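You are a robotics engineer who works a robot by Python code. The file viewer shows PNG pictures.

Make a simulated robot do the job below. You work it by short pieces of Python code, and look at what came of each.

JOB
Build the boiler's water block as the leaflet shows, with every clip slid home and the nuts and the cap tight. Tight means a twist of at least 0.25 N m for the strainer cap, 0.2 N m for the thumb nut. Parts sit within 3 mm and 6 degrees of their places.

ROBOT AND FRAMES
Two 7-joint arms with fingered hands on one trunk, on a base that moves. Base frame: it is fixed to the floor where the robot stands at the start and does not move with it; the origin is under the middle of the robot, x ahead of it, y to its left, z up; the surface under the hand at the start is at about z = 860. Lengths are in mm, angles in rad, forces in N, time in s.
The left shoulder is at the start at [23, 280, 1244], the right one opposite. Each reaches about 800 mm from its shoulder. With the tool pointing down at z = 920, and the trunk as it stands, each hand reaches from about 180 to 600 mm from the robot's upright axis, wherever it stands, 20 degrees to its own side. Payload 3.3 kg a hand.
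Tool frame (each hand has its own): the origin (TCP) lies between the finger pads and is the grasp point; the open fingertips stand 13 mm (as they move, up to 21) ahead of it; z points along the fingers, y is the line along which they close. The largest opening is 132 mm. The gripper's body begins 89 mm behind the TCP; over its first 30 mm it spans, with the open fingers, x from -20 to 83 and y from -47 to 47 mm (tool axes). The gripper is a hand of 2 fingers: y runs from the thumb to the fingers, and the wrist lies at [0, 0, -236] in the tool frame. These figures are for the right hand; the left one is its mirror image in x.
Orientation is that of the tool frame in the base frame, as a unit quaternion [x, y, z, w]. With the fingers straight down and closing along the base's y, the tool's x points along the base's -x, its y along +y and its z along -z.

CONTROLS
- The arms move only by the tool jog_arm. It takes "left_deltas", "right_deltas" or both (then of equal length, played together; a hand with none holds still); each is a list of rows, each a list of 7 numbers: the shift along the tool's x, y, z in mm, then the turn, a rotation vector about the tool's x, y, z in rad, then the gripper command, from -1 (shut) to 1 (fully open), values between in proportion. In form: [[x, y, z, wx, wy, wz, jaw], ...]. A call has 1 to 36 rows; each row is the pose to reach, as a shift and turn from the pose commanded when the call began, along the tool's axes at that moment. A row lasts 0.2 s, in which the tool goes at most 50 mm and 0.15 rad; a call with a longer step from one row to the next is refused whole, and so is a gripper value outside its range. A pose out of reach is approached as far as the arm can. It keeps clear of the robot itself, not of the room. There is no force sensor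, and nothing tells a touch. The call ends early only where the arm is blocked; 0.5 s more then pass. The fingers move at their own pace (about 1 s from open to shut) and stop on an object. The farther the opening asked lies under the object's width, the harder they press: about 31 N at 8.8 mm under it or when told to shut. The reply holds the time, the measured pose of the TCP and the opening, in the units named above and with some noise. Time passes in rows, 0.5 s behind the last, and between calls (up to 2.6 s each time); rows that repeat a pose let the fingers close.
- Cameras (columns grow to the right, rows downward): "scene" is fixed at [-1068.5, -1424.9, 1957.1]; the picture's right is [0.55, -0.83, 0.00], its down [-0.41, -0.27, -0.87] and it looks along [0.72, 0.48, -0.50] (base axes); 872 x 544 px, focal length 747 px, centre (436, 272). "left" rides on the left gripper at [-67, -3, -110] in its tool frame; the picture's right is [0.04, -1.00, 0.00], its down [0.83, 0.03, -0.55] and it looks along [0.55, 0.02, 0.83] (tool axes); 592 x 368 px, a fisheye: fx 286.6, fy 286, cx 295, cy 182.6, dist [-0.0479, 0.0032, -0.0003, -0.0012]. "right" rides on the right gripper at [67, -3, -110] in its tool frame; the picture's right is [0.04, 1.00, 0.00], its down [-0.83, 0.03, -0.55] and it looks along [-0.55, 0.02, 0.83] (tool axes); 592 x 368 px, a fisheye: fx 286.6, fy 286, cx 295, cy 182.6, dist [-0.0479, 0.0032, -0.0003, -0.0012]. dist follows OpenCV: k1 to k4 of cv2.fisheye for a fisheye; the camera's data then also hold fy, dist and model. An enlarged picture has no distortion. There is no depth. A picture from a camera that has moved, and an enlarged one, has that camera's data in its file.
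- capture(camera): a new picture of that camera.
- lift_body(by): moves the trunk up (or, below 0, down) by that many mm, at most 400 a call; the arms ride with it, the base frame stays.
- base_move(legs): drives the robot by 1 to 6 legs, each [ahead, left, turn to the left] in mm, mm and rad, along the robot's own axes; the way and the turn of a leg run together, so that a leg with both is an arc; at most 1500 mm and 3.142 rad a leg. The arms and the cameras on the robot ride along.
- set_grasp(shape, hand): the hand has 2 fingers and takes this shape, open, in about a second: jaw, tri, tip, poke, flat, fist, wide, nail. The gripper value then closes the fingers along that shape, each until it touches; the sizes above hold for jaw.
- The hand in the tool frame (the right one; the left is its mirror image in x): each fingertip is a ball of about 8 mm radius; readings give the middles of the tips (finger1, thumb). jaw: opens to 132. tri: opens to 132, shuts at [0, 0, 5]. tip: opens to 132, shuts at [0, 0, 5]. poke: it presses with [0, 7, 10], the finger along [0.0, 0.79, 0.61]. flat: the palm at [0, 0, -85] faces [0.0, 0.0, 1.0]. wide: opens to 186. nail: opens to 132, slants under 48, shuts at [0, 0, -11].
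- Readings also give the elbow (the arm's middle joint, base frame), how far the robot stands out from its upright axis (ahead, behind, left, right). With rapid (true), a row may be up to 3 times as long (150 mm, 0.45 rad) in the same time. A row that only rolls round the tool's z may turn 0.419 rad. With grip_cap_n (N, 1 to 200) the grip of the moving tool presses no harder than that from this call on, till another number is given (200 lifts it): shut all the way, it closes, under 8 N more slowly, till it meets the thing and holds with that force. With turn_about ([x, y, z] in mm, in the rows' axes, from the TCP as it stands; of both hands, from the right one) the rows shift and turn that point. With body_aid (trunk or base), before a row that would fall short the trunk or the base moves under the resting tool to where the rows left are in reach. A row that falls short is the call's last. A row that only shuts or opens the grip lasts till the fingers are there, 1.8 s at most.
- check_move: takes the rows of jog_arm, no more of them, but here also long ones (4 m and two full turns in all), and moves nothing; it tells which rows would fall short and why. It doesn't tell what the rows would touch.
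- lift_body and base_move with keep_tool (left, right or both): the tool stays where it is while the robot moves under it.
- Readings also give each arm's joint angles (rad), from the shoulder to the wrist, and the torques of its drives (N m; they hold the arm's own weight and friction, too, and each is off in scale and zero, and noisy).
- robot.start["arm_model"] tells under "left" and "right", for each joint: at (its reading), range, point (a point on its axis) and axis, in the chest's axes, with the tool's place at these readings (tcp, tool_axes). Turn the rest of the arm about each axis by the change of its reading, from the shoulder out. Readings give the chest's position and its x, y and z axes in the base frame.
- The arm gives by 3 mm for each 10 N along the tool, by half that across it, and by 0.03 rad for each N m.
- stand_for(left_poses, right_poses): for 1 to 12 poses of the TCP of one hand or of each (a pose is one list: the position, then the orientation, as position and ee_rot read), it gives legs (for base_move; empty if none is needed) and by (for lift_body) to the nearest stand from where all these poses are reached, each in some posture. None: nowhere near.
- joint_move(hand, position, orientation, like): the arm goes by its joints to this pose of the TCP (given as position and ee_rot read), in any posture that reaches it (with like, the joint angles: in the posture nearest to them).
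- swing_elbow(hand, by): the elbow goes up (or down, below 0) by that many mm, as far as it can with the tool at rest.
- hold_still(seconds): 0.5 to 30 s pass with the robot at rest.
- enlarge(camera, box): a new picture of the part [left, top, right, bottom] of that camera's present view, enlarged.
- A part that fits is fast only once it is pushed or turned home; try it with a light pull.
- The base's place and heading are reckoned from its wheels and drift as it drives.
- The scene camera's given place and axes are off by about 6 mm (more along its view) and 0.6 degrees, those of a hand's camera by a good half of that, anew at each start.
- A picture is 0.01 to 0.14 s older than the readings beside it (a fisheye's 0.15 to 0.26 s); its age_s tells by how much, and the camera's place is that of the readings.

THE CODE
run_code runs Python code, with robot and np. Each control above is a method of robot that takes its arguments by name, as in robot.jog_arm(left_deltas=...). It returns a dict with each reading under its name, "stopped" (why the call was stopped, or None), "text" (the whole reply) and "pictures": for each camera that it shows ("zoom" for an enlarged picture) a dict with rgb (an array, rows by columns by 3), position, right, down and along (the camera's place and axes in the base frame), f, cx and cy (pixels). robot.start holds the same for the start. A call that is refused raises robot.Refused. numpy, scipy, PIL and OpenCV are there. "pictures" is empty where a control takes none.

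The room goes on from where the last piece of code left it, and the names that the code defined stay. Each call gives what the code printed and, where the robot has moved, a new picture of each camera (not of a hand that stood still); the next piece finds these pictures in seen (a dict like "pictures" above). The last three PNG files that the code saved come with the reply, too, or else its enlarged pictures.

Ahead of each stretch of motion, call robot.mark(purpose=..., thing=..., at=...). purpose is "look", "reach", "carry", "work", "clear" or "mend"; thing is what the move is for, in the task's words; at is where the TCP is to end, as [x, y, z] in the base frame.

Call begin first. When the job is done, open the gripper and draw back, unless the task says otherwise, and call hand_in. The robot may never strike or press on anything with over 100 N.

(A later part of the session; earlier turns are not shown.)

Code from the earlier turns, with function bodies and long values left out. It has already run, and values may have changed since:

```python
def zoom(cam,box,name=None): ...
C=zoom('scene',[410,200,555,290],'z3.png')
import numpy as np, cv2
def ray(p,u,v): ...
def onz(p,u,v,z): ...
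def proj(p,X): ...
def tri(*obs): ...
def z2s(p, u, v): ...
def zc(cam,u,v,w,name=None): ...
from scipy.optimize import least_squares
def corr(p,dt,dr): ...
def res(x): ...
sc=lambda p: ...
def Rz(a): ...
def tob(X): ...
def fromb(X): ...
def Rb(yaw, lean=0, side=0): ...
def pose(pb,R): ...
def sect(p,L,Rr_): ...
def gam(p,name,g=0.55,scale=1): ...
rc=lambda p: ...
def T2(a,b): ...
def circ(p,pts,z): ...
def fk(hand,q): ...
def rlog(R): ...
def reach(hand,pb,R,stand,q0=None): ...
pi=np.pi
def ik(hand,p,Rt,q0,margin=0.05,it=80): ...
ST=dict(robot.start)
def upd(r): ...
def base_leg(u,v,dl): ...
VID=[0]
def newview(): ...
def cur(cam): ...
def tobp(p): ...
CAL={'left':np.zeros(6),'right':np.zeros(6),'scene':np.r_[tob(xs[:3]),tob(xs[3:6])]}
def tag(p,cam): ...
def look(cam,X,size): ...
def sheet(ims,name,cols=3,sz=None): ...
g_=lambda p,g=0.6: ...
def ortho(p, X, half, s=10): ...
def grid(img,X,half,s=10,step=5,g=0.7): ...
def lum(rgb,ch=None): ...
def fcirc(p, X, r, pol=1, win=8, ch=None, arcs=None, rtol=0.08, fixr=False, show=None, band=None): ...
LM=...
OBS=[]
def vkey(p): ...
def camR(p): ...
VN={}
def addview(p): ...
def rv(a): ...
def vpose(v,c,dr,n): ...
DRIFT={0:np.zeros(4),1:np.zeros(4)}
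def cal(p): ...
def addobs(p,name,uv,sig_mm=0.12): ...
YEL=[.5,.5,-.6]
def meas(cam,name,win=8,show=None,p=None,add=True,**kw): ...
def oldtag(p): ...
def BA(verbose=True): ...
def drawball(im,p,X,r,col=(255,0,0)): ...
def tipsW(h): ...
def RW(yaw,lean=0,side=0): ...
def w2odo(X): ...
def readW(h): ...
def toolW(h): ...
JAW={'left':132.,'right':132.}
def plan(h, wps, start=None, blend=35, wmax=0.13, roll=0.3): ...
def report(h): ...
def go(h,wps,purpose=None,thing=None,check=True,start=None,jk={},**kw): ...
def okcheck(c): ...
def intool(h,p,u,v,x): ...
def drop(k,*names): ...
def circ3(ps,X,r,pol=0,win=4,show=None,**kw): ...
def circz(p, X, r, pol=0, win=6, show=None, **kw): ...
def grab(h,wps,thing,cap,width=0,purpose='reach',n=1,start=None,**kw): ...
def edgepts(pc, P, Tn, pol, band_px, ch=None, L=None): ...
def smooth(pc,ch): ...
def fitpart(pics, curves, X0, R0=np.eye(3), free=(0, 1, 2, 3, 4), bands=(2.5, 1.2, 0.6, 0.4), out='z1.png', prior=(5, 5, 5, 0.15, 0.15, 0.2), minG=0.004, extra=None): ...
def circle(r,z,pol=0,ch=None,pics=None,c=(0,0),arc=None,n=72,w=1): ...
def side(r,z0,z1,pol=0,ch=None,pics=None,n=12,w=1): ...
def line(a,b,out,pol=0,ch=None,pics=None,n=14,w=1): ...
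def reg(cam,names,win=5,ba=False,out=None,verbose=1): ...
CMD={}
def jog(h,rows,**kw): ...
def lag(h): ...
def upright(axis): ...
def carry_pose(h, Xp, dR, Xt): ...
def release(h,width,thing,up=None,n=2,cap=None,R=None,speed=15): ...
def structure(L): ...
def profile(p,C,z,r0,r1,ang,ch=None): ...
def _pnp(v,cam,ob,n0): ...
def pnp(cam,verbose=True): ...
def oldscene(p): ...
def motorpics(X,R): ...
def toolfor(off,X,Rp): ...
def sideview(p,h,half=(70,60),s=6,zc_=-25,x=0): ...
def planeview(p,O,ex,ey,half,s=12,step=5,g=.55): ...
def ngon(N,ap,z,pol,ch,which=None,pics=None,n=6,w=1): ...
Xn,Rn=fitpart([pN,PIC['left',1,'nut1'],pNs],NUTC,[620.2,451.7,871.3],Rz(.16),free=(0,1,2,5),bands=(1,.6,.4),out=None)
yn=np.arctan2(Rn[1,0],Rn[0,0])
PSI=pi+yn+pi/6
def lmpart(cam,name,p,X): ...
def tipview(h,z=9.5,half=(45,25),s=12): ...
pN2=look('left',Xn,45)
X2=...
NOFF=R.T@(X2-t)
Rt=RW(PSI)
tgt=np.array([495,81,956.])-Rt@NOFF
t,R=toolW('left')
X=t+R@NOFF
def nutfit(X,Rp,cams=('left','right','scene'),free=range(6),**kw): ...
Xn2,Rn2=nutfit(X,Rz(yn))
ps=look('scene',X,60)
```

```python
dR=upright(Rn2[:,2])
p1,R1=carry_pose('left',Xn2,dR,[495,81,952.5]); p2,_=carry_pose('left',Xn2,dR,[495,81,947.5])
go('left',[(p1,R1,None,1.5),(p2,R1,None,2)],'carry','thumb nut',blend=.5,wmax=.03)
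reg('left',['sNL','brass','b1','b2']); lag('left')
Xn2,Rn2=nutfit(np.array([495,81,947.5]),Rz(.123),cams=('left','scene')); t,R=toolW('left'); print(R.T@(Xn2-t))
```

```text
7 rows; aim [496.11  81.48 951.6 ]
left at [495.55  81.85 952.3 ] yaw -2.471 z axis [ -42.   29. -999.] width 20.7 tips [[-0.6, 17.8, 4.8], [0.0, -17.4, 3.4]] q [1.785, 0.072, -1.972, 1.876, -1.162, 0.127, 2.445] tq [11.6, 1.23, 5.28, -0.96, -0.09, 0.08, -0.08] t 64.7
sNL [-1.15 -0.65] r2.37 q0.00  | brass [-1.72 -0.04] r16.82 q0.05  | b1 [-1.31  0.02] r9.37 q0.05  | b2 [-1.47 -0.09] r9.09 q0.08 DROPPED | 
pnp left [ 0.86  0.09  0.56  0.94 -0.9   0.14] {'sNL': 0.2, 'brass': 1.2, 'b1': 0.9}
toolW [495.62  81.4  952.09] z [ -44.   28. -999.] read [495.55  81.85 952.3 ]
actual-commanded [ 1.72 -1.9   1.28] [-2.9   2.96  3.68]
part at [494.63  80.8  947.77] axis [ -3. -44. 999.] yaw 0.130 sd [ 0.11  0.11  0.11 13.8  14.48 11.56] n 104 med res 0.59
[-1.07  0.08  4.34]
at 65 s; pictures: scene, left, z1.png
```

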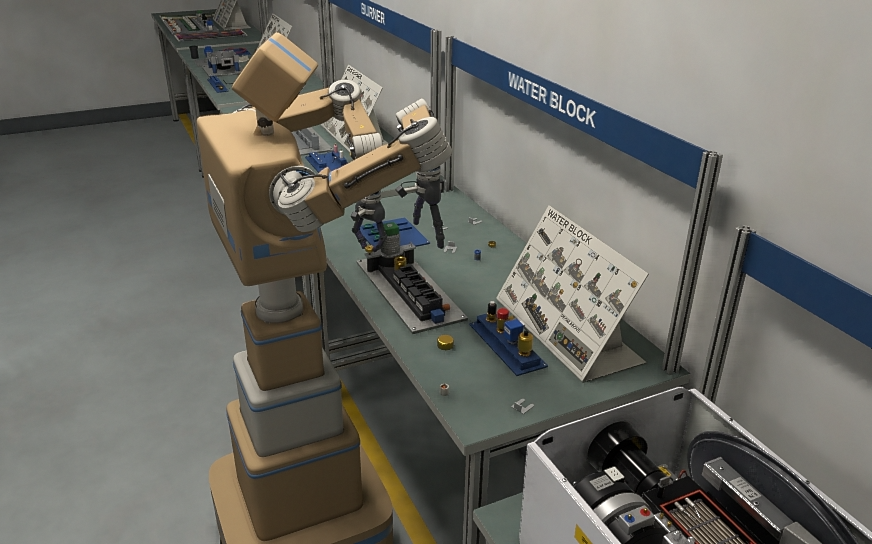

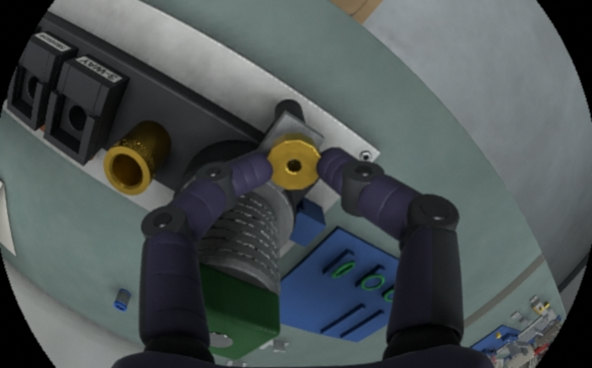

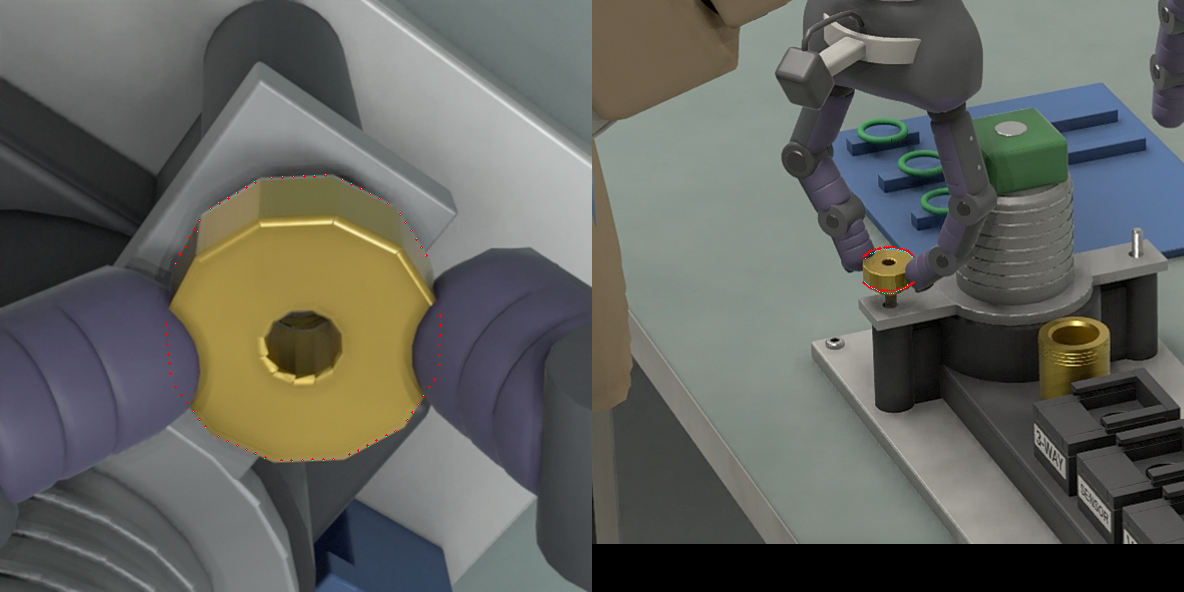

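```python
p1,R1=carry_pose('left',Xn2,np.eye(3),[495,81,939.0])
go('left',[(p1,R1,None,2.5)],'carry','thumb nut')
reg('left',['sNL','brass','b1']); lag('left')
Xn2,Rn2=nutfit(np.array([495,81,940.]),Rz(.123),cams=('left','scene')); t,R=toolW('left'); print(R.T@(Xn2-t))
ps=look('scene',Xn2,60); planeview(ps,[495,81,935],[1,0,0],[0,0,1],(35,25)).save('z2.png')
```

```text
6 rows; aim [495.98  81.61 943.32]
left at [495.7   81.24 945.6 ] yaw -2.471 z axis [ -41.   27. -999.] width 20.7 tips [[-0.2, 18.2, 3.8], [-0.9, -16.9, 5.3]] q [1.768, 0.07, -1.983, 1.866, -1.154, 0.11, 2.436] tq [9.91, 0.76, 4.02, -0.96, -0.44, 0.13, -0.01] t 66.2
sNL [-0.39 -1.1 ] r2.42 q0.01  | brass [-1.22 -0.63] r16.83 q0.05  | b1 [-0.87 -0.58] r9.37 q0.05  | 
pnp left [ 0.46  0.47  0.57  0.97 -0.03  1.79] {'sNL': 0.3, 'brass': 1.2, 'b1': 0.9}
toolW [496.15  81.54 944.89] z [ -42.   27. -999.] read [495.7   81.24 945.6 ]
actual-commanded [ 1.86 -1.99  2.84] [-4.06  0.48  4.38]
part at [494.85  80.92 941.39] axis [-30. -13. 999.] yaw 0.143 sd [ 0.1   0.1   0.11 14.14 13.18 11.7 ] n 108 med res 0.48
[-1.34 -0.16  3.53]
at 66 s; pictures: scene, left, z1.png, z2.png
```

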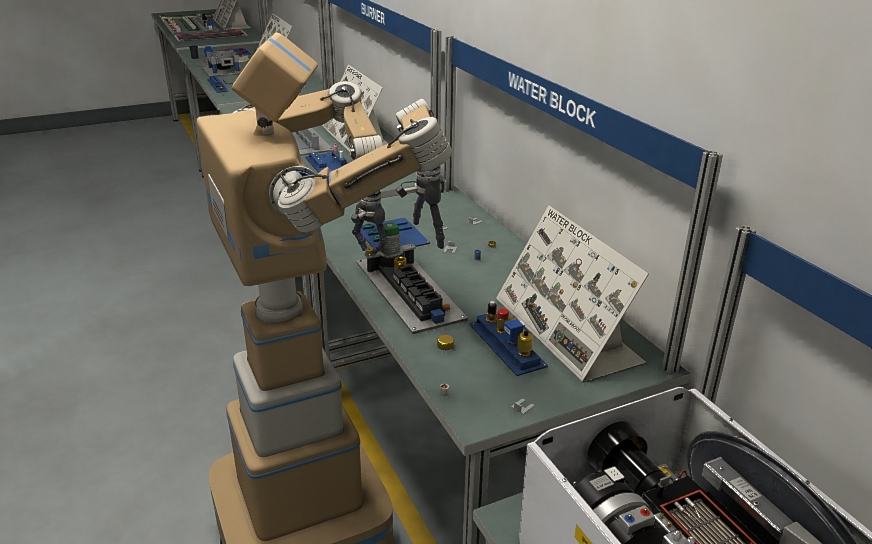

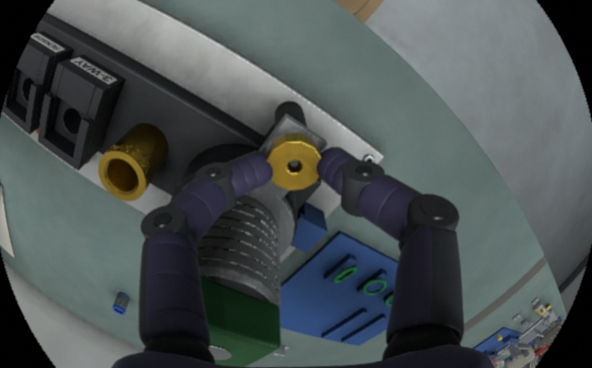

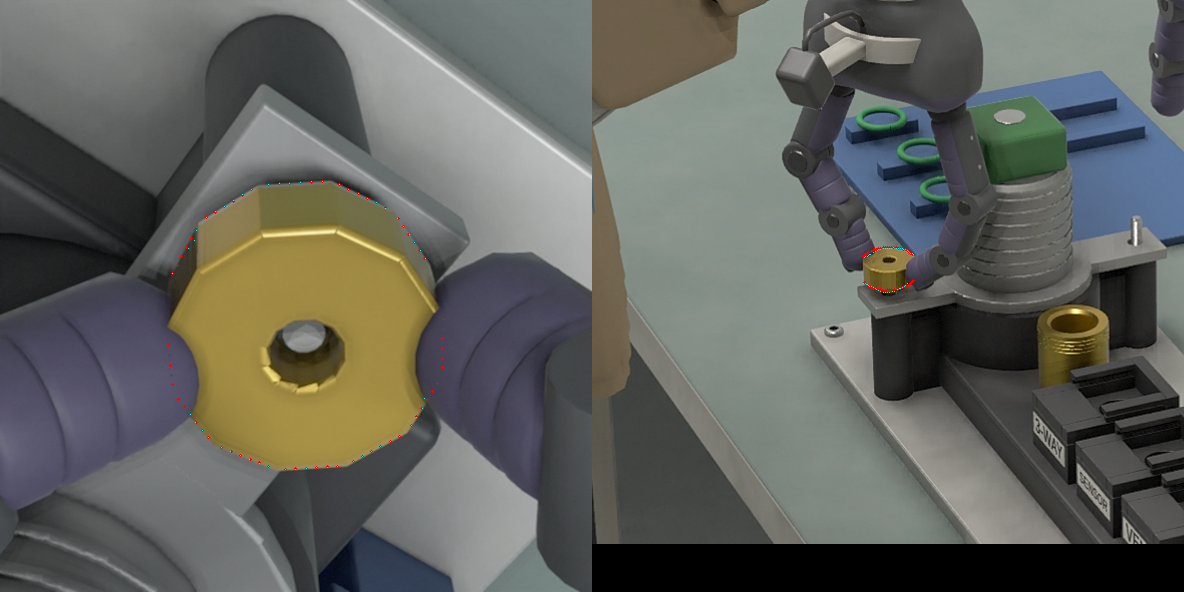

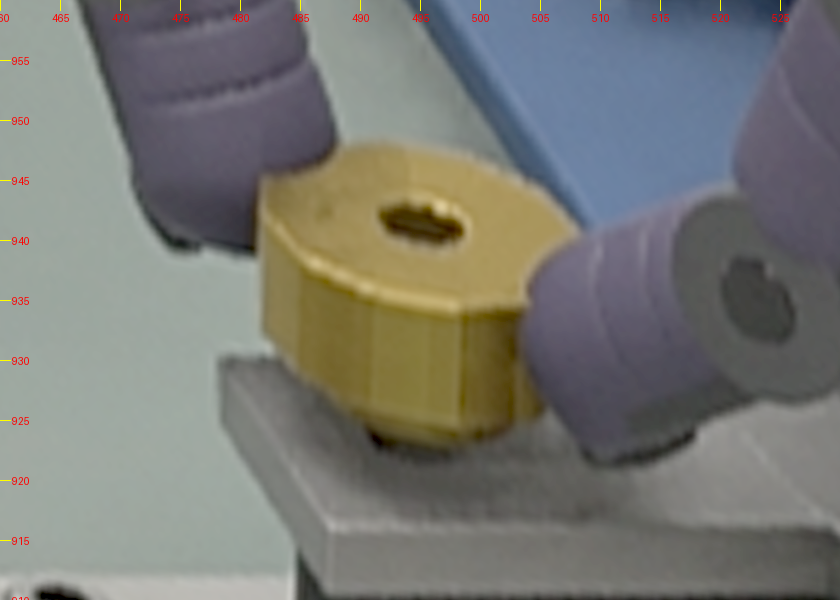

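```python
def yawof(R): return np.arctan2(-R[0,1],R[1,1])
def turnrows(h,C,ang,dz=0,step=0.13,start=None,base=None,width=None):
    t,R=start or toolW(h); tb,Rb_=base or (t,R); n=int(np.ceil(abs(ang)/step+1)); rows=[]; C=np.array([C[0],C[1],0.])
    tt=np.linspace(0,n,n*50+1); vv=np.minimum(1,np.minimum(tt,n-tt)/1.); cum=np.cumsum(vv); cum/=cum[-1]
    for k in range(1,n+1):
        f=cum[k*50]; D=Rz(ang*f); p=D@(t-C)+C+[0,0,dz*f]; Rk=D@R
        rows.append([*map(float,Rb_.T@(p-tb)),*map(float,rlog(Rb_.T@Rk)),(JAW[h] if width is None else width)/66-1])
    return rows,(p,Rk)
t,R=toolW('left'); print(np.degrees(yawof(R)%(2*pi)))
ang=np.radians(138)-yawof(R)%(2*pi)
rows,end=turnrows('left',[495,81],ang,dz=-.3)
print(robot.check_move(left_deltas=rows)['text'])
robot.mark(purpose='work',thing='thumb nut',at=[float(x) for x in w2odo(end[0])])
jog('left',rows); report('left')
reg('left',['sNL','brass','sFL','sNR']); lag('left')
Xn2,Rn2=nutfit(np.array([495,81,941.]),Rz(.143+ang),cams=('left','scene')); t,R=toolW('left'); print(R.T@(Xn2-t),.143+ang)
```

```text
218.50205776574458
every row is in reach
left fingertips at the last pose, as now bent (base frame): [[447.0, -198.0, 939.0], [481.0, -189.0, 939.0]]
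left at [496.02  80.37 944.4 ] yaw 2.414 z axis [  16.   47. -999.] width 20.3 tips [[-0.1, 18.1, 4.8], [-0.9, -16.9, 5.3]] q [1.873, -0.016, -2.121, 1.92, -1.005, 0.094, 1.143] tq [9.68, 0.41, 3.24, -1.27, -0.53, 0.26, -0.05] t 68.9
sNL [ 2.64 -1.09] r2.40 q0.00  | brass [-1.84 -2.82] r16.92 q0.05  | sFL [ 1.91 -5.43] r2.35 q0.04  | sNR [-3.11 -0.73] r2.42 q0.15 DROPPED | 
pnp left [-2.    0.26  0.21 -1.17 -1.36 27.18] {'sNL': 2.0, 'brass': 0.6, 'sFL': 1.5}
toolW [495.53  81.01 944.58] z [  15.   46. -999.] read [496.02  80.37 944.4 ]
actual-commanded [ 1.67 -0.94  2.85] [-4.19  3.33 36.11]
part at [495.21  81.48 941.42] axis [  12.   27. 1000.] yaw -1.215 sd [ 0.1   0.1   0.12 13.62 17.21 11.93] n 93 med res 0.43
[-0.49 -0.01  3.18] -1.2620259626429131
at 69 s; pictures: scene, left, z1.png
```

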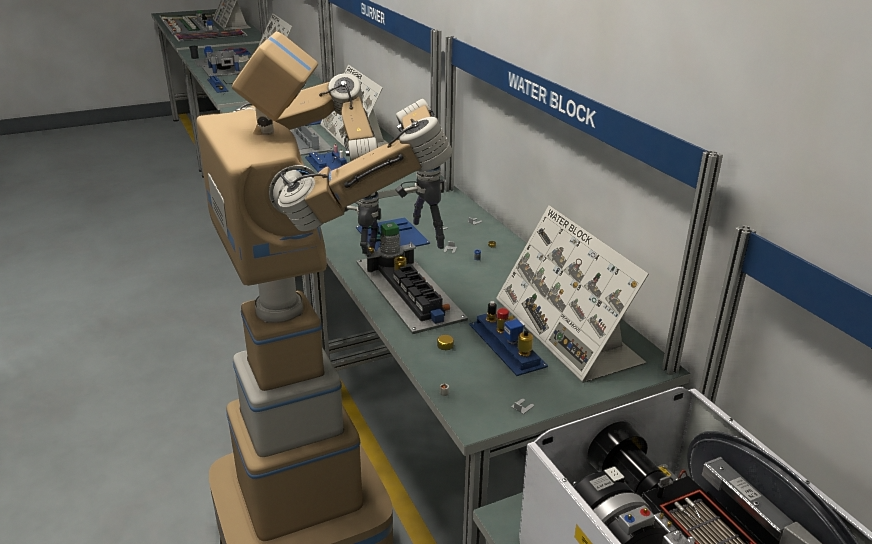

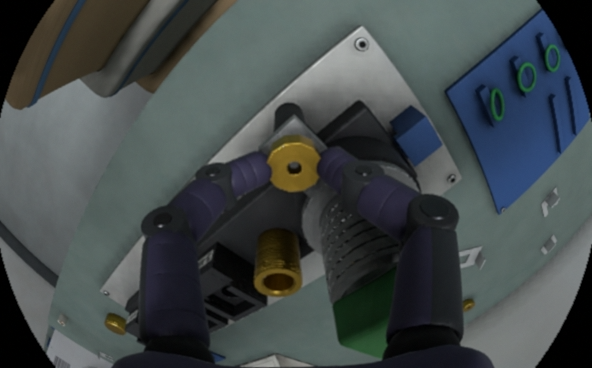

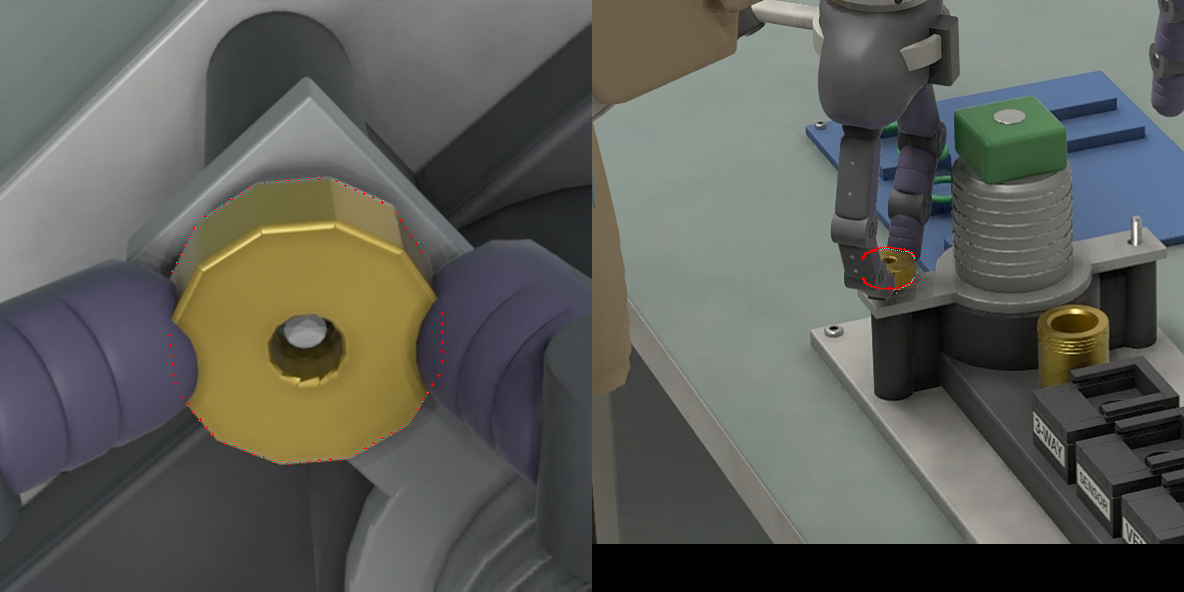

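```python
newview()
c=robot.capture(camera='left'); print(c['pictures']['left']['age_s'],c['pictures']['left']['position'])
reg('left',['sNL','brass','sFL','b1']); lag('left')
Xn2,Rn2=nutfit(np.array([495,81,941.]),Rz(.143+ang),cams=('left','scene')); t,R=toolW('left'); print(R.T@(Xn2-t),.143+ang)
```

```text
0.199 [ 445.2 -133.9 1055.6]
sNL [ 2.64 -1.09] r2.40 q0.00  | brass [-1.82 -2.84] r16.92 q0.06  | sFL [ 1.91 -5.43] r2.35 q0.04  | b1 [-3.08 -3.38] r9.33 q0.09 DROPPED | 
pnp left [-2.    0.26  0.19 -1.13 -1.4  27.18] {'sNL': 2.0, 'brass': 0.6, 'sFL': 1.5}
toolW [495.53  81.01 944.57] z [  15.   46. -999.] read [496.02  80.37 944.4 ]
actual-commanded [ 1.68 -0.94  2.83] [-4.16  3.29 36.11]
part at [495.18  81.48 941.42] axis [   9.   24. 1000.] yaw -1.212 sd [ 0.1   0.1   0.12 13.73 17.26 11.85] n 94 med res 0.40
[-0.51  0.01  3.16] -1.2620259626429131
at 69 s; pictures: z1.png
```

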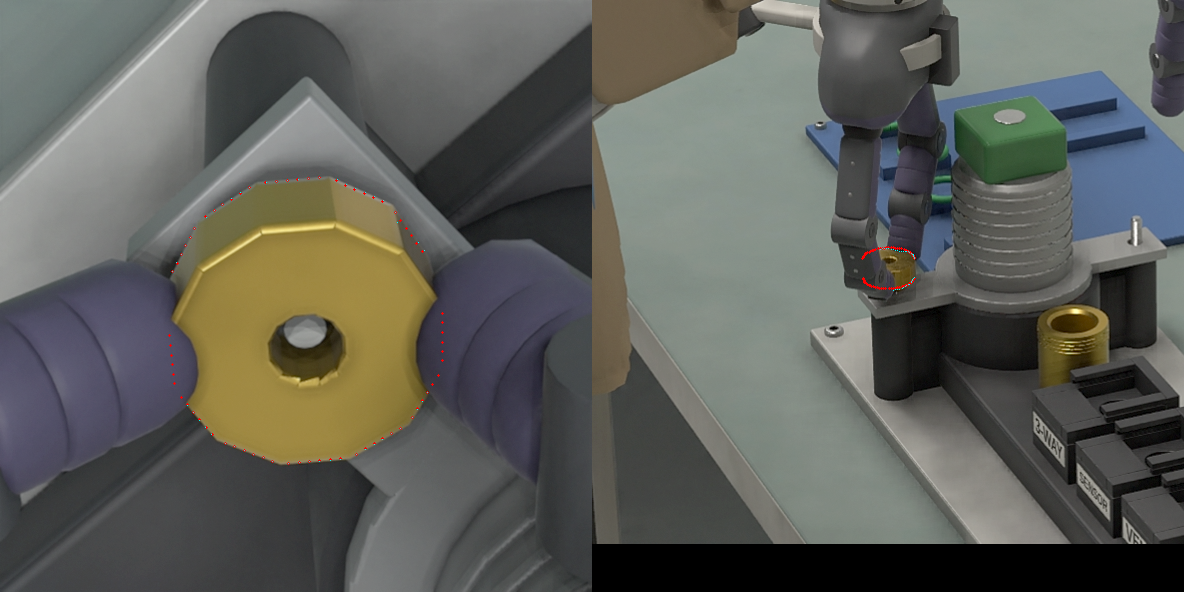

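```python
OBS[:]=[o for o in OBS if not(o[0][0]=='left' and o[0][1]>=VID[0]-1)]
VN[('left',VID[0])]=np.zeros(6)
def rel(base,p,R,w): 
    tb,Rb_=base; return [*map(float,Rb_.T@(np.array(p,float)-tb)),*map(float,rlog(Rb_.T@R)),float(np.clip(w/66-1,-1,1))]
def rollrows(base,p,R,ang,w,step):
    n=int(np.ceil(abs(ang)/step+.7)); tt=np.linspace(0,n,n*50+1); vv=np.minimum(1,np.minimum(tt,n-tt)/.7); cum=np.cumsum(vv); cum/=cum[-1]
    return [rel(base,p,R@rv([0,0,-ang*cum[k*50]]),w) for k in range(1,n+1)]
def stroke(h,C,z,psi0,psi1,wopen,cap,thing,press=1.0,step=.25,base=None,dry=False):
    base=base or toolW(h); t,R=base; y0=yawof(R); y0=psi1+((y0-psi1+pi)%(2*pi)-pi)
    P=np.array([C[0],C[1],z]); rows=[rel(base,t,R,wopen)]
    rows.append(rel(base,P,RW(y0),wopen))
    rows+=rollrows(base,P,RW(y0),psi0-y0,wopen,.38)
    rows.append(list(rows[-1])); rows.append(rel(base,P,RW(psi0),0))
    P2=P-[0,0,press]; rows.append(rel(base,P2,RW(psi0),0))
    rows+=rollrows(base,P2,RW(psi0),psi1-psi0,0,step); rows.append(list(rows[-1]))
    c=robot.check_move(**{h+'_deltas':rows})
    if not okcheck(c): print(c['text']); raise RuntimeError
    if dry: return rows
    robot.mark(purpose='work',thing=thing,at=[float(x) for x in w2odo(P2)])
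    jog(h,rows,grip_cap_n=cap); print(len(rows),'rows'); report(h)
base=(np.array([495.5,81.0,943.3]),readW('left')[1])
stroke('left',[495,81],945.0,np.radians(222),np.radians(138),38,20,'thumb nut',base=base)
reg('left',['sNL','brass','sFL']); lag('left')
t,R=toolW('left')
Xn2,Rn2=nutfit(np.array([495,81,941.]),Rz(yawof(R)+.08),cams=('left','scene'),free=(0,1,2,5)); print(R.T@(Xn2-t),'nut yaw - tool yaw',np.arctan2(Rn2[1,0],Rn2[0,0])-yawof(R))
```

```text
18 rows
left at [495.33  80.53 943.6 ] yaw 2.400 z axis [    0.     0. -1000.] width 21.5 tips [[-0.4, 18.4, 3.5], [-0.2, -16.6, 3.0]] q [1.876, 0.028, -2.133, 1.944, -0.956, 0.084, 1.108] tq [11.06, -0.24, 4.6, -0.22, 0.07, 0.62, -0.07] t 74.6
sNL [1.83 0.64] r2.40 q0.00  | brass [-4.66 -1.31] r16.83 q0.06  | sFL [ 1.08 -5.14] r2.36 q0.04  | 
reject sNL
pnp left [ 0.49  2.58  2.17 -8.86  7.95 21.68] {'brass': 1.6, 'sFL': 1.5}
toolW [494.8   84.25 944.7 ] z [   -8.    -6. -1000.] read [495.33  80.53 943.6 ]
actual-commanded [1.45 2.29 2.27] [-9.43 11.71 20.52]
part at [495.59  82.67 940.18] axis [   0.    0. 1000.] yaw 2.531 sd [ 0.05  0.06  0.11 15.64] n 87 med res 0.87
[1.64 0.62 4.53] nut yaw - tool yaw 0.1116091352936932
at 75 s; pictures: scene, z1.png
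```

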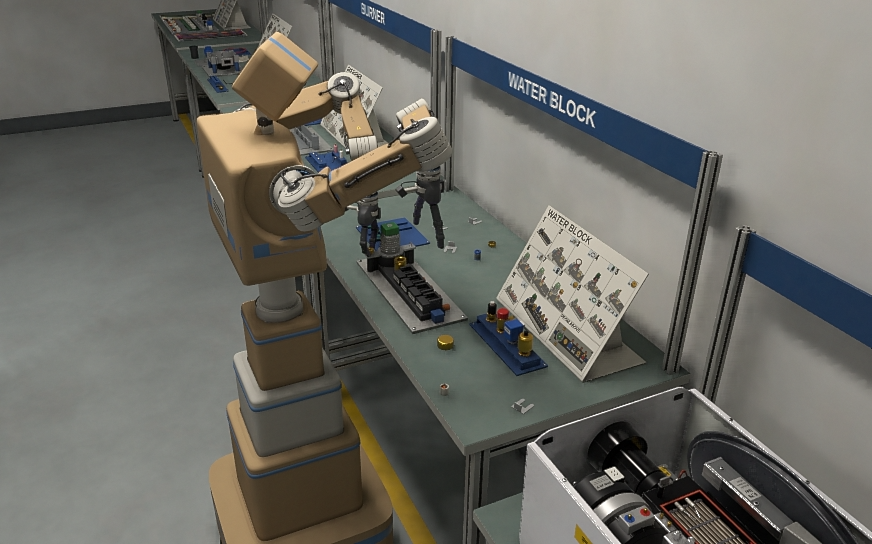

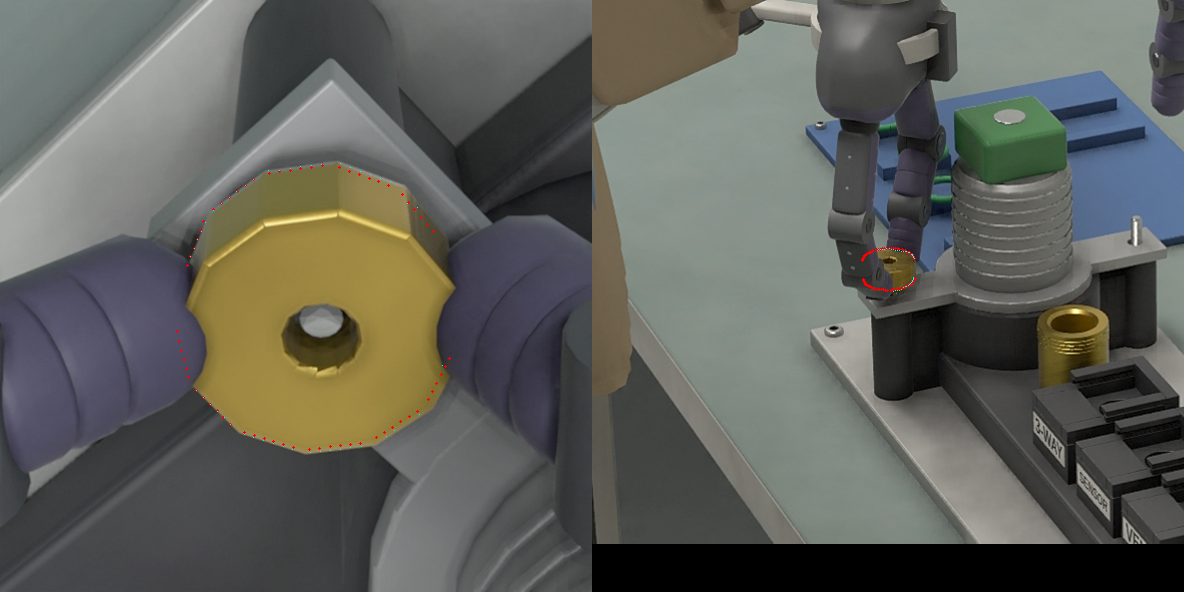

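```python
SRV=np.array([.0035,.0035,.02])
def _pnp(v,cam,ob,n0):
    def f(n):
        pos,R=vpose(v,CAL[cam],DRIFT[v['stand']],n); P=(np.array([LM[o[1]] for o in ob])-pos)@R; P/=np.linalg.norm(P,axis=1)[:,None]
        r=((P-np.array([o[2] for o in ob]))/np.array([o[3] for o in ob])[:,None]).ravel(); f.r=np.linalg.norm(r.reshape(-1,3),axis=1)
        return np.r_[r,n/np.r_[1.5,1.5,1.2,SRV]]
    s=least_squares(f,n0,x_scale=[1]*3+[.003]*3); f(s.x); return s.x,f.r,s.cost
OBS[:]=[o for o in OBS if not(o[0]==('left',VID[0]))]
def still(s=.5):
    r=upd(robot.hold_still(seconds=s)); newview(); return r
still(); report('left')
reg('left',['sNL','brass','sFL'],win=7); lag('left')
t,R=toolW('left')
Xn2,Rn2=nutfit(np.array([495,81,941.]),Rz(yawof(R)+.1),cams=('left','scene'),free=(0,1,2,5)); print(R.T@(Xn2-t),'nut yaw - tool yaw',np.arctan2(Rn2[1,0],Rn2[0,0])-yawof(R))
```

```text
left at [495.33  80.53 943.7 ] yaw 2.400 z axis [    0.     0. -1000.] width 21.5 tips [[-0.4, 18.4, 3.5], [-0.2, -16.6, 3.0]] q [1.876, 0.028, -2.135, 1.944, -0.956, 0.084, 1.108] tq [10.46, 0.02, 4.38, -0.56, -0.05, 0.61, -0.08] t 75.1
sNL [-0.93  0.5 ] r2.40 q0.00  | brass [-1.5   1.19] r16.86 q0.05  | sFL [-1.43  0.5 ] r2.36 q0.04  | 
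pnp left [ 0.72 -0.32  0.48 -1.34 -0.64  0.06] {'sNL': 0.1, 'brass': 0.2, 'sFL': 0.2}
toolW [494.98  81.15 943.07] z [    1.     1. -1000.] read [495.33  80.53 943.7 ]
actual-commanded [ 1.63 -0.8   0.64] [-1.66  2.75 -1.45]
part at [495.09  80.94 941.03] axis [   0.    0. 1000.] yaw 2.508 sd [0.04 0.04 0.09 9.23] n 101 med res 0.35
[0.23 0.09 2.04] nut yaw - tool yaw 0.11039016175805116
at 75 s; pictures: scene, z1.png
```

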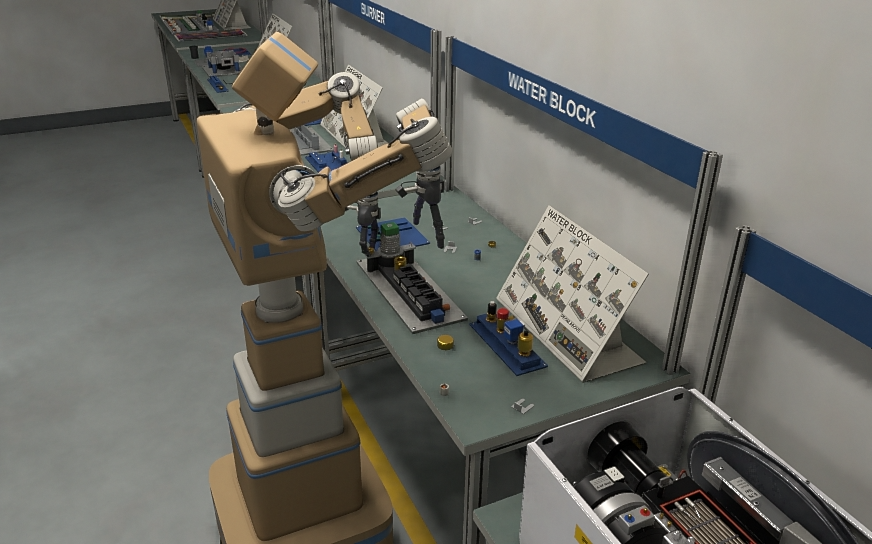

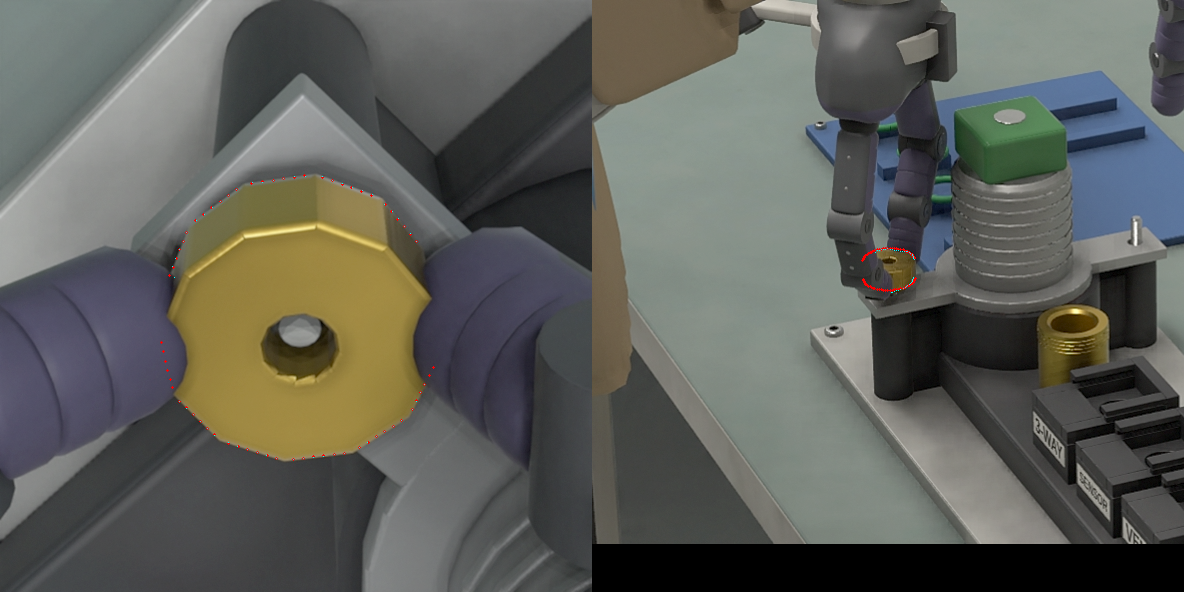

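```python
def nutcheck(C,z,names,cams=('left','scene'),h='left',out='z1.png'):
    still(); reg(h,names,win=5); t,R=toolW(h)
    best=None
    ps=[look(c,np.array([*C,z-8]),55) for c in cams]
    pc=cal(ps[0]); Ls=smooth(pc,YEL); sc_=[]
    ys=np.arange(-pi/12,pi/12,.02)+yawof(R)
    cur_=[ngon(12,12.5,0,-1,YEL,'far'),ngon(12,12.5,-10,-1,YEL,'near')]
    X,Rn=fitpart(ps,cur_,np.array([*C,z]),Rz(yawof(R)+.1),free=(0,1,2,5),out=out)
    d=(np.arctan2(Rn[1,0],Rn[0,0])-yawof(R)+pi/12)%(pi/6)-pi/12
    print('NUT top %.2f  yaw in hand %.3f  in tool'%(X[2],d),R.T@(X-t),'tq7',ST[h+'_joint torques'][6]); return X[2]
zn=941.0
for i in range(2):
    stroke('left',[495,81],zn+3.6,np.radians(222),np.radians(138),38,20,'thumb nut')
    zn=nutcheck([495,81],zn-.3,['sNL','brass','sFL'])
    if abs(ST['left_joint torques'][6])>.2: break
```

```text
18 rows
left at [495.19  80.56 944.1 ] yaw 2.410 z axis [    2.     4. -1000.] width 21.8 tips [[-0.4, 18.4, 3.5], [-0.2, -16.6, 3.0]] q [1.864, 0.033, -2.121, 1.941, -0.976, 0.08, 1.114] tq [10.6, -0.22, 4.36, -0.63, -0.04, 0.67, -0.04] t 80.4
sNL [0.07 0.9 ] r2.41 q0.00  | brass [0.2  0.59] r16.98 q0.07  | sFL [0.27 0.91] r2.38 q0.04  | 
pnp left [-0.01 -0.74 -0.3  -0.61 -0.12 -0.07] {'sNL': 0.1, 'brass': 0.1, 'sFL': 0.1}
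toolW [494.92  80.99 943.65] z [   -1.     4. -1000.] read [495.19  80.56 944.1 ]
part at [495.13  80.84 940.97] axis [   0.    0. 1000.] yaw 2.549 sd [0.04 0.04 0.09 9.28] n 97 med res 0.36
NUT top 940.97  yaw in hand 0.140  in tool [ 0.27 -0.03  2.68] tq7 -0.09
18 rows
left at [495.6   79.16 945.  ] yaw 2.417 z axis [    7.    -9. -1000.] width 23.0 tips [[-0.4, 18.4, 3.5], [-0.1, -18.1, 3.8]] q [1.874, 0.044, -2.117, 1.955, -0.965, 0.075, 1.126] tq [9.93, 0.46, 4.15, 1.0, -0.06, 1.42, -0.11] t 86.6
sNL [ 0.34 -0.49] r2.40 q0.00  | brass [-0.32  0.49] r16.82 q0.06  | sFL [-0.44 -0.52] r2.36 q0.04  | 
pnp left [-0.6   0.36  0.82 -0.05 -0.52  0.26] {'sNL': 0.2, 'brass': 0.1, 'sFL': 0.1}
toolW [495.87  79.75 944.03] z [    4.    -9. -1000.] read [495.74  79.13 945.  ]
part at [495.17  80.91 940.72] axis [   0.    0. 1000.] yaw 2.683 sd [0.05 0.04 0.09 9.54] n 86 med res 0.38
NUT top 940.72  yaw in hand -0.257  in tool [-1.33 -0.42  3.3 ] tq7 -0.12
at 87 s; pictures: scene, z1.png
```

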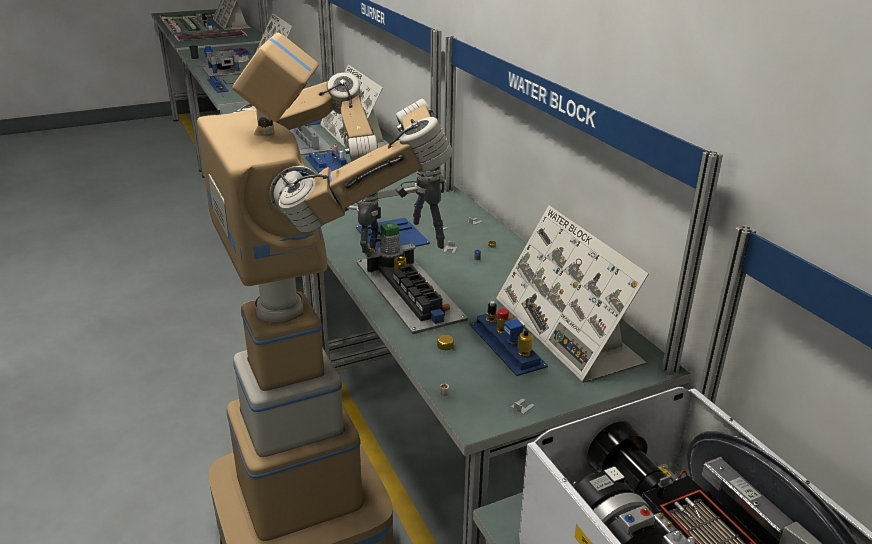

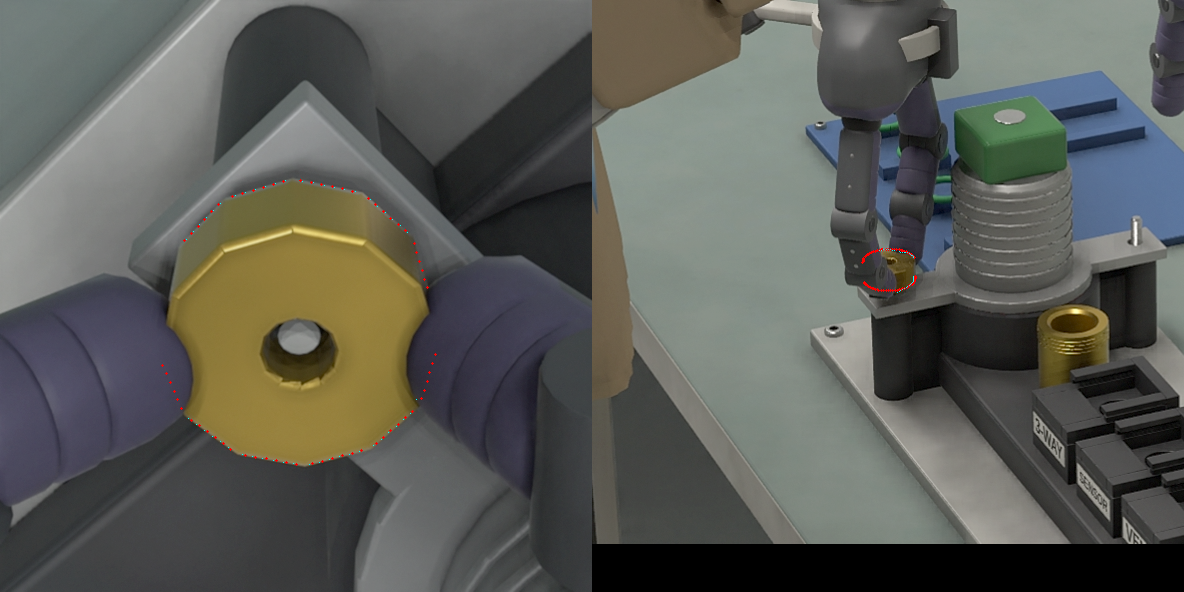

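```python
pL=look('left',[915,90,865],40); p2s=look('scene',[915,90,865],40)
print(circ3([p2s,oldscene(C)],[915,90,871.4],3.3,1)) if False else None
X2n,r_,q_=fcirc(cal(p2s),[915,90,871.4],3.3,1); print(X2n)
def facing(p,X,half,s=14,step=2):
    o=cal(p)['position']; d=(np.array(X)-o)*[1,1,0]; d/=np.linalg.norm(d); ex=np.array([d[1],-d[0],0])
    print('elev',np.degrees(np.arctan2(o[2]-X[2],np.linalg.norm((o-X)[:2]))))
    return planeview(p,X,ex,[0,0,1],half,s=s,step=step,g=.5)
reg('right',['sNR','brass','sFR'])
sheet([facing(p2s,X2n-[0,0,8],(20,18)),facing(pL,X2n-[0,0,8],(20,18)),facing(look('scene',[495,81,932],40),np.array([495,81,932.]),(20,18)),facing(look('right',[495,81,932],40),np.array([495,81,932.]),(20,18))],'z1.png',2)
```

```text
[914.72  89.29 871.4 ]
sNR [-1.   -0.19] r2.36 q0.00  | brass [-1.08 -0.37] r17.00 q0.05  | sFR [-1.07 -0.14] r2.27 q0.01  | 
pnp right [ 0.65  0.01  0.11  0.54 -0.98 -0.27] {'sNR': 0.1, 'brass': 0.1, 'sFR': 0.1}
toolW [ 555.06 -202.69 1115.75] z [   -2.     1. -1000.] read [ 555.5  -203.38 1116.3 ]
elev 26.952672379068204
elev 21.88585032118443
elev 27.545097886146035
elev 45.868613655706326
at 87 s; pictures: z1.png
```

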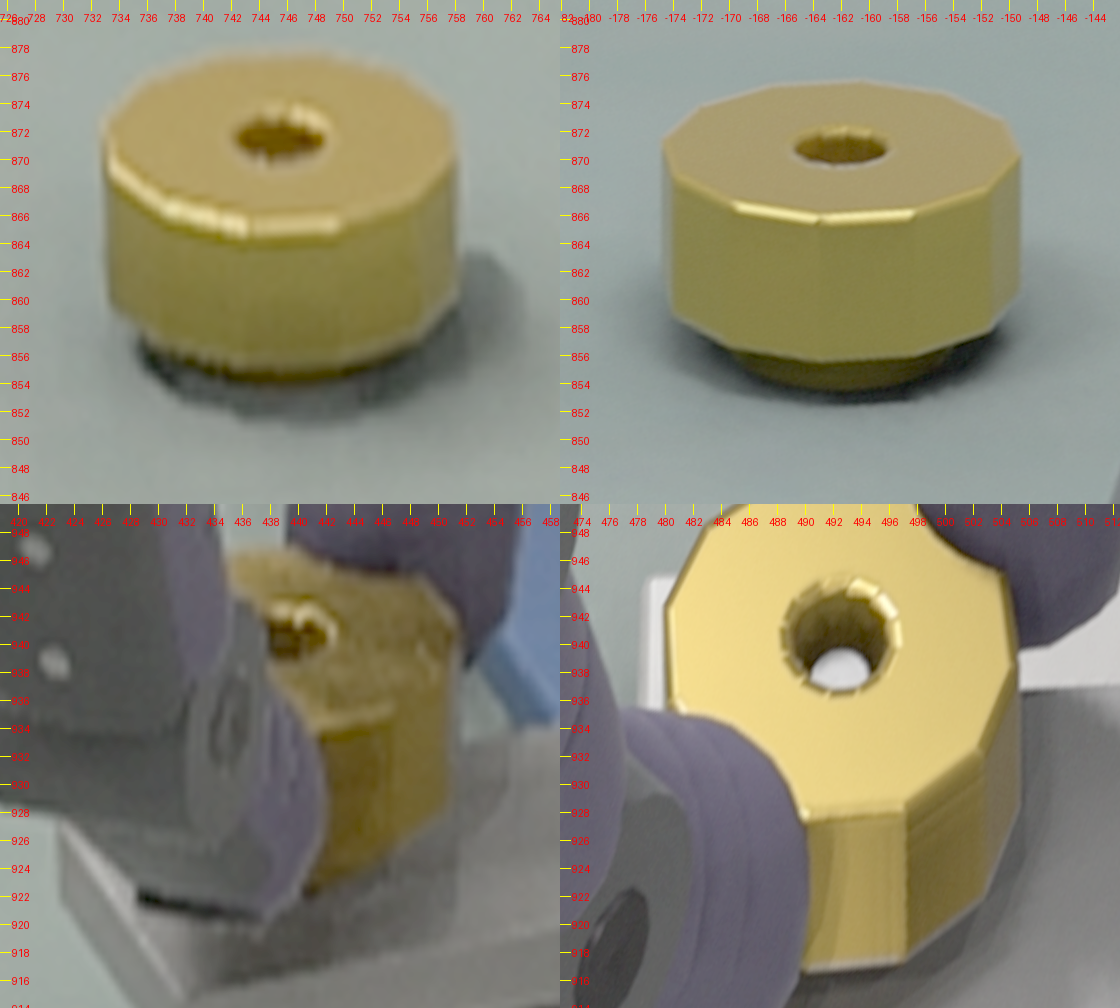

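```python
print('cmd',CMD['left'][0],'actual',toolW('left')[0])
def strokes(h,C,zn,n,psi0,psi1,wopen,cap,thing,off,pitch=.22,lim=.2,dzt=3.6,tq0=0,**kw):
    for i in range(n):
        base=(CMD[h][0]+off,CMD[h][1])
        stroke(h,C,zn+dzt,psi0,psi1,wopen,cap,thing,base=base,**kw); zn-=pitch
        if abs(ST[h+'_joint torques'][6]-tq0)>lim: break
    return zn
OFFN=np.array([1.7,-1.0,.8])
zn=strokes('left',[495,81],zn,3,np.radians(223),np.radians(137),38,20,'thumb nut',OFFN,step=.3)
zn=nutcheck([495,81],zn,['sNL','brass','sFL'])
```

```text
cmd [493.45  81.82 942.88] actual [495.87  79.75 944.03]
17 rows
left at [494.63  79.38 944.  ] yaw 2.391 z axis [   -7.    -5. -1000.] width 19.6 tips [[-0.5, 17.8, 5.6], [0.0, -16.5, 4.0]] q [1.88, 0.035, -2.133, 1.944, -0.951, 0.094, 1.093] tq [11.88, 0.08, 4.76, -0.41, -0.05, 0.55, -0.06] t 92.4
17 rows
left at [494.63  79.02 944.  ] yaw 2.387 z axis [   -3.    -6. -1000.] width 19.7 tips [[-0.5, 17.8, 5.6], [0.0, -16.5, 4.0]] q [1.866, 0.033, -2.133, 1.939, -0.956, 0.08, 1.089] tq [10.99, 0.81, 3.78, -0.15, -0.54, 0.55, -0.05] t 97.9
17 rows
left at [494.79  81.37 944.1 ] yaw 2.390 z axis [   -2.    -4. -1000.] width 20.4 tips [[0.5, 16.5, 4.9], [0.5, -17.9, 4.1]] q [1.874, 0.037, -2.126, 1.946, -0.962, 0.087, 1.094] tq [11.52, 0.84, 4.19, -0.17, -0.71, 0.37, -0.04] t 103.2
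sNL [ 0.51 -0.23] r2.41 q0.00  | brass [ 0.41 -0.3 ] r16.96 q0.06  | sFL [ 0.64 -0.16] r2.38 q0.04  | 
pnp left [-0.31  0.35 -0.01 -0.7   0.86 -0.05] {'sNL': 0.3, 'brass': 0.2, 'sFL': 0.3}
toolW [494.25  80.74 943.06] z [   -5.    -2. -1000.] read [494.79  81.37 944.1 ]
part at [495.08  80.9  940.  ] axis [   0.    0. 1000.] yaw 2.446 sd [0.04 0.04 0.08 9.29] n 101 med res 0.32
NUT top 940.00  yaw in hand 0.057  in tool [ 0.51 -0.7   3.06] tq7 -0.04
at 104 s; pictures: scene, z1.png
```

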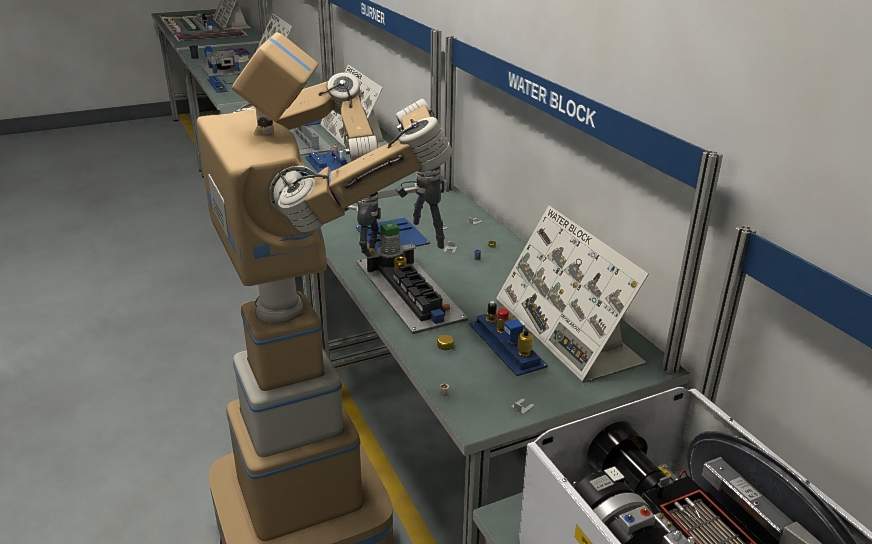

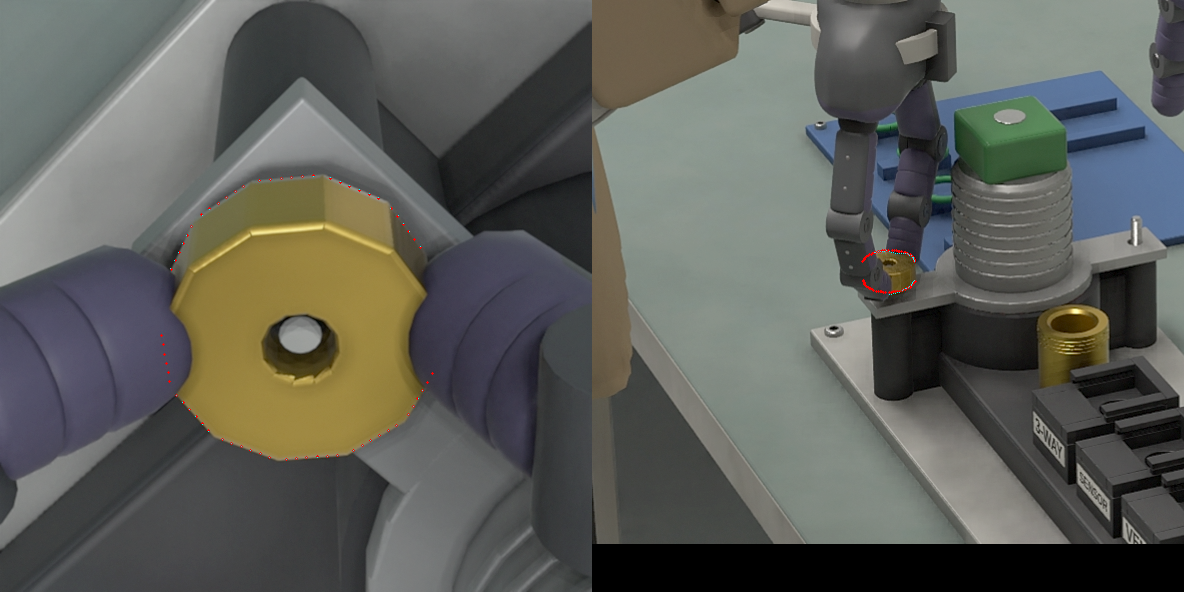

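```python
zn=strokes('left',[495,81],zn,6,np.radians(223),np.radians(137),38,20,'thumb nut',OFFN,step=.3,pitch=.24,lim=.17)
zn=nutcheck([495,81],zn,['sNL','brass','sFL'])
```

```text
17 rows
left at [495.15  81.36 943.6 ] yaw 2.395 z axis [   -4.    -2. -1000.] width 21.4 tips [[0.2, 18.6, 5.2], [0.5, -17.9, 4.1]] q [1.855, 0.037, -2.124, 1.934, -0.969, 0.079, 1.089] tq [11.42, 0.11, 4.23, -0.62, -0.26, 0.64, -0.1] t 109.2
17 rows
left at [494.99  81.62 943.6 ] yaw 2.395 z axis [   -4.    -2. -1000.] width 21.7 tips [[0.2, 18.6, 5.2], [0.5, -17.9, 4.1]] q [1.866, 0.037, -2.126, 1.941, -0.963, 0.086, 1.096] tq [12.04, 0.42, 4.86, -0.4, -0.11, 0.35, -0.02] t 114.6
17 rows
left at [495.86  80.99 944.  ] yaw 2.387 z axis [   -1.    -6. -1000.] width 21.7 tips [[0.2, 18.6, 5.2], [0.5, -17.9, 4.1]] q [1.871, 0.033, -2.14, 1.944, -0.946, 0.079, 1.093] tq [10.47, 0.01, 4.72, -0.35, -0.01, 0.6, -0.09] t 119.8
17 rows
left at [495.81  81.07 943.7 ] yaw 2.390 z axis [   -0.    -2. -1000.] width 23.5 tips [[-0.2, 18.8, 4.1], [0.5, -17.9, 4.1]] q [1.864, 0.033, -2.128, 1.941, -0.963, 0.079, 1.091] tq [11.08, -0.24, 4.66, -0.23, -0.18, 0.6, -0.05] t 125.0
17 rows
left at [496.65  79.   941.7 ] yaw 2.392 z axis [    2.    -4. -1000.] width 20.2 tips [[-0.7, 18.1, 4.9], [0.5, -17.9, 4.1]] q [1.864, 0.026, -2.142, 1.934, -0.946, 0.077, 1.094] tq [11.2, 0.93, 4.41, 0.55, -0.62, 0.91, -0.03] t 130.2
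17 rows
left at [495.36  81.97 943.4 ] yaw 2.390 z axis [   -0.    -4. -1000.] width 20.9 tips [[-0.7, 18.1, 4.9], [0.5, -17.9, 4.1]] q [1.864, 0.035, -2.133, 1.941, -0.956, 0.079, 1.089] tq [11.17, 0.14, 3.46, -0.66, -0.59, 0.42, -0.03] t 135.8
sNL [-0.18  0.32] r2.43 q0.00  | brass [ 0.41 -0.58] r17.06 q0.06  | sFL [0.47 0.5 ] r2.38 q0.04  | 
pnp left [ 0.46 -0.11 -0.78 -0.47  0.42 -0.81] {'sNL': 0.3, 'brass': 0.3, 'sFL': 0.4}
toolW [494.72  81.02 941.25] z [   -4.    -3. -1000.] read [495.36  81.97 943.4 ]
part at [495.07  80.94 938.67] axis [   0.    0. 1000.] yaw 2.322 sd [0.05 0.05 0.09 8.82] n 101 med res 0.59
NUT top 938.67  yaw in hand -0.067  in tool [ 0.31 -0.2   2.58] tq7 -0.03
at 136 s; pictures: scene, z1.png
```

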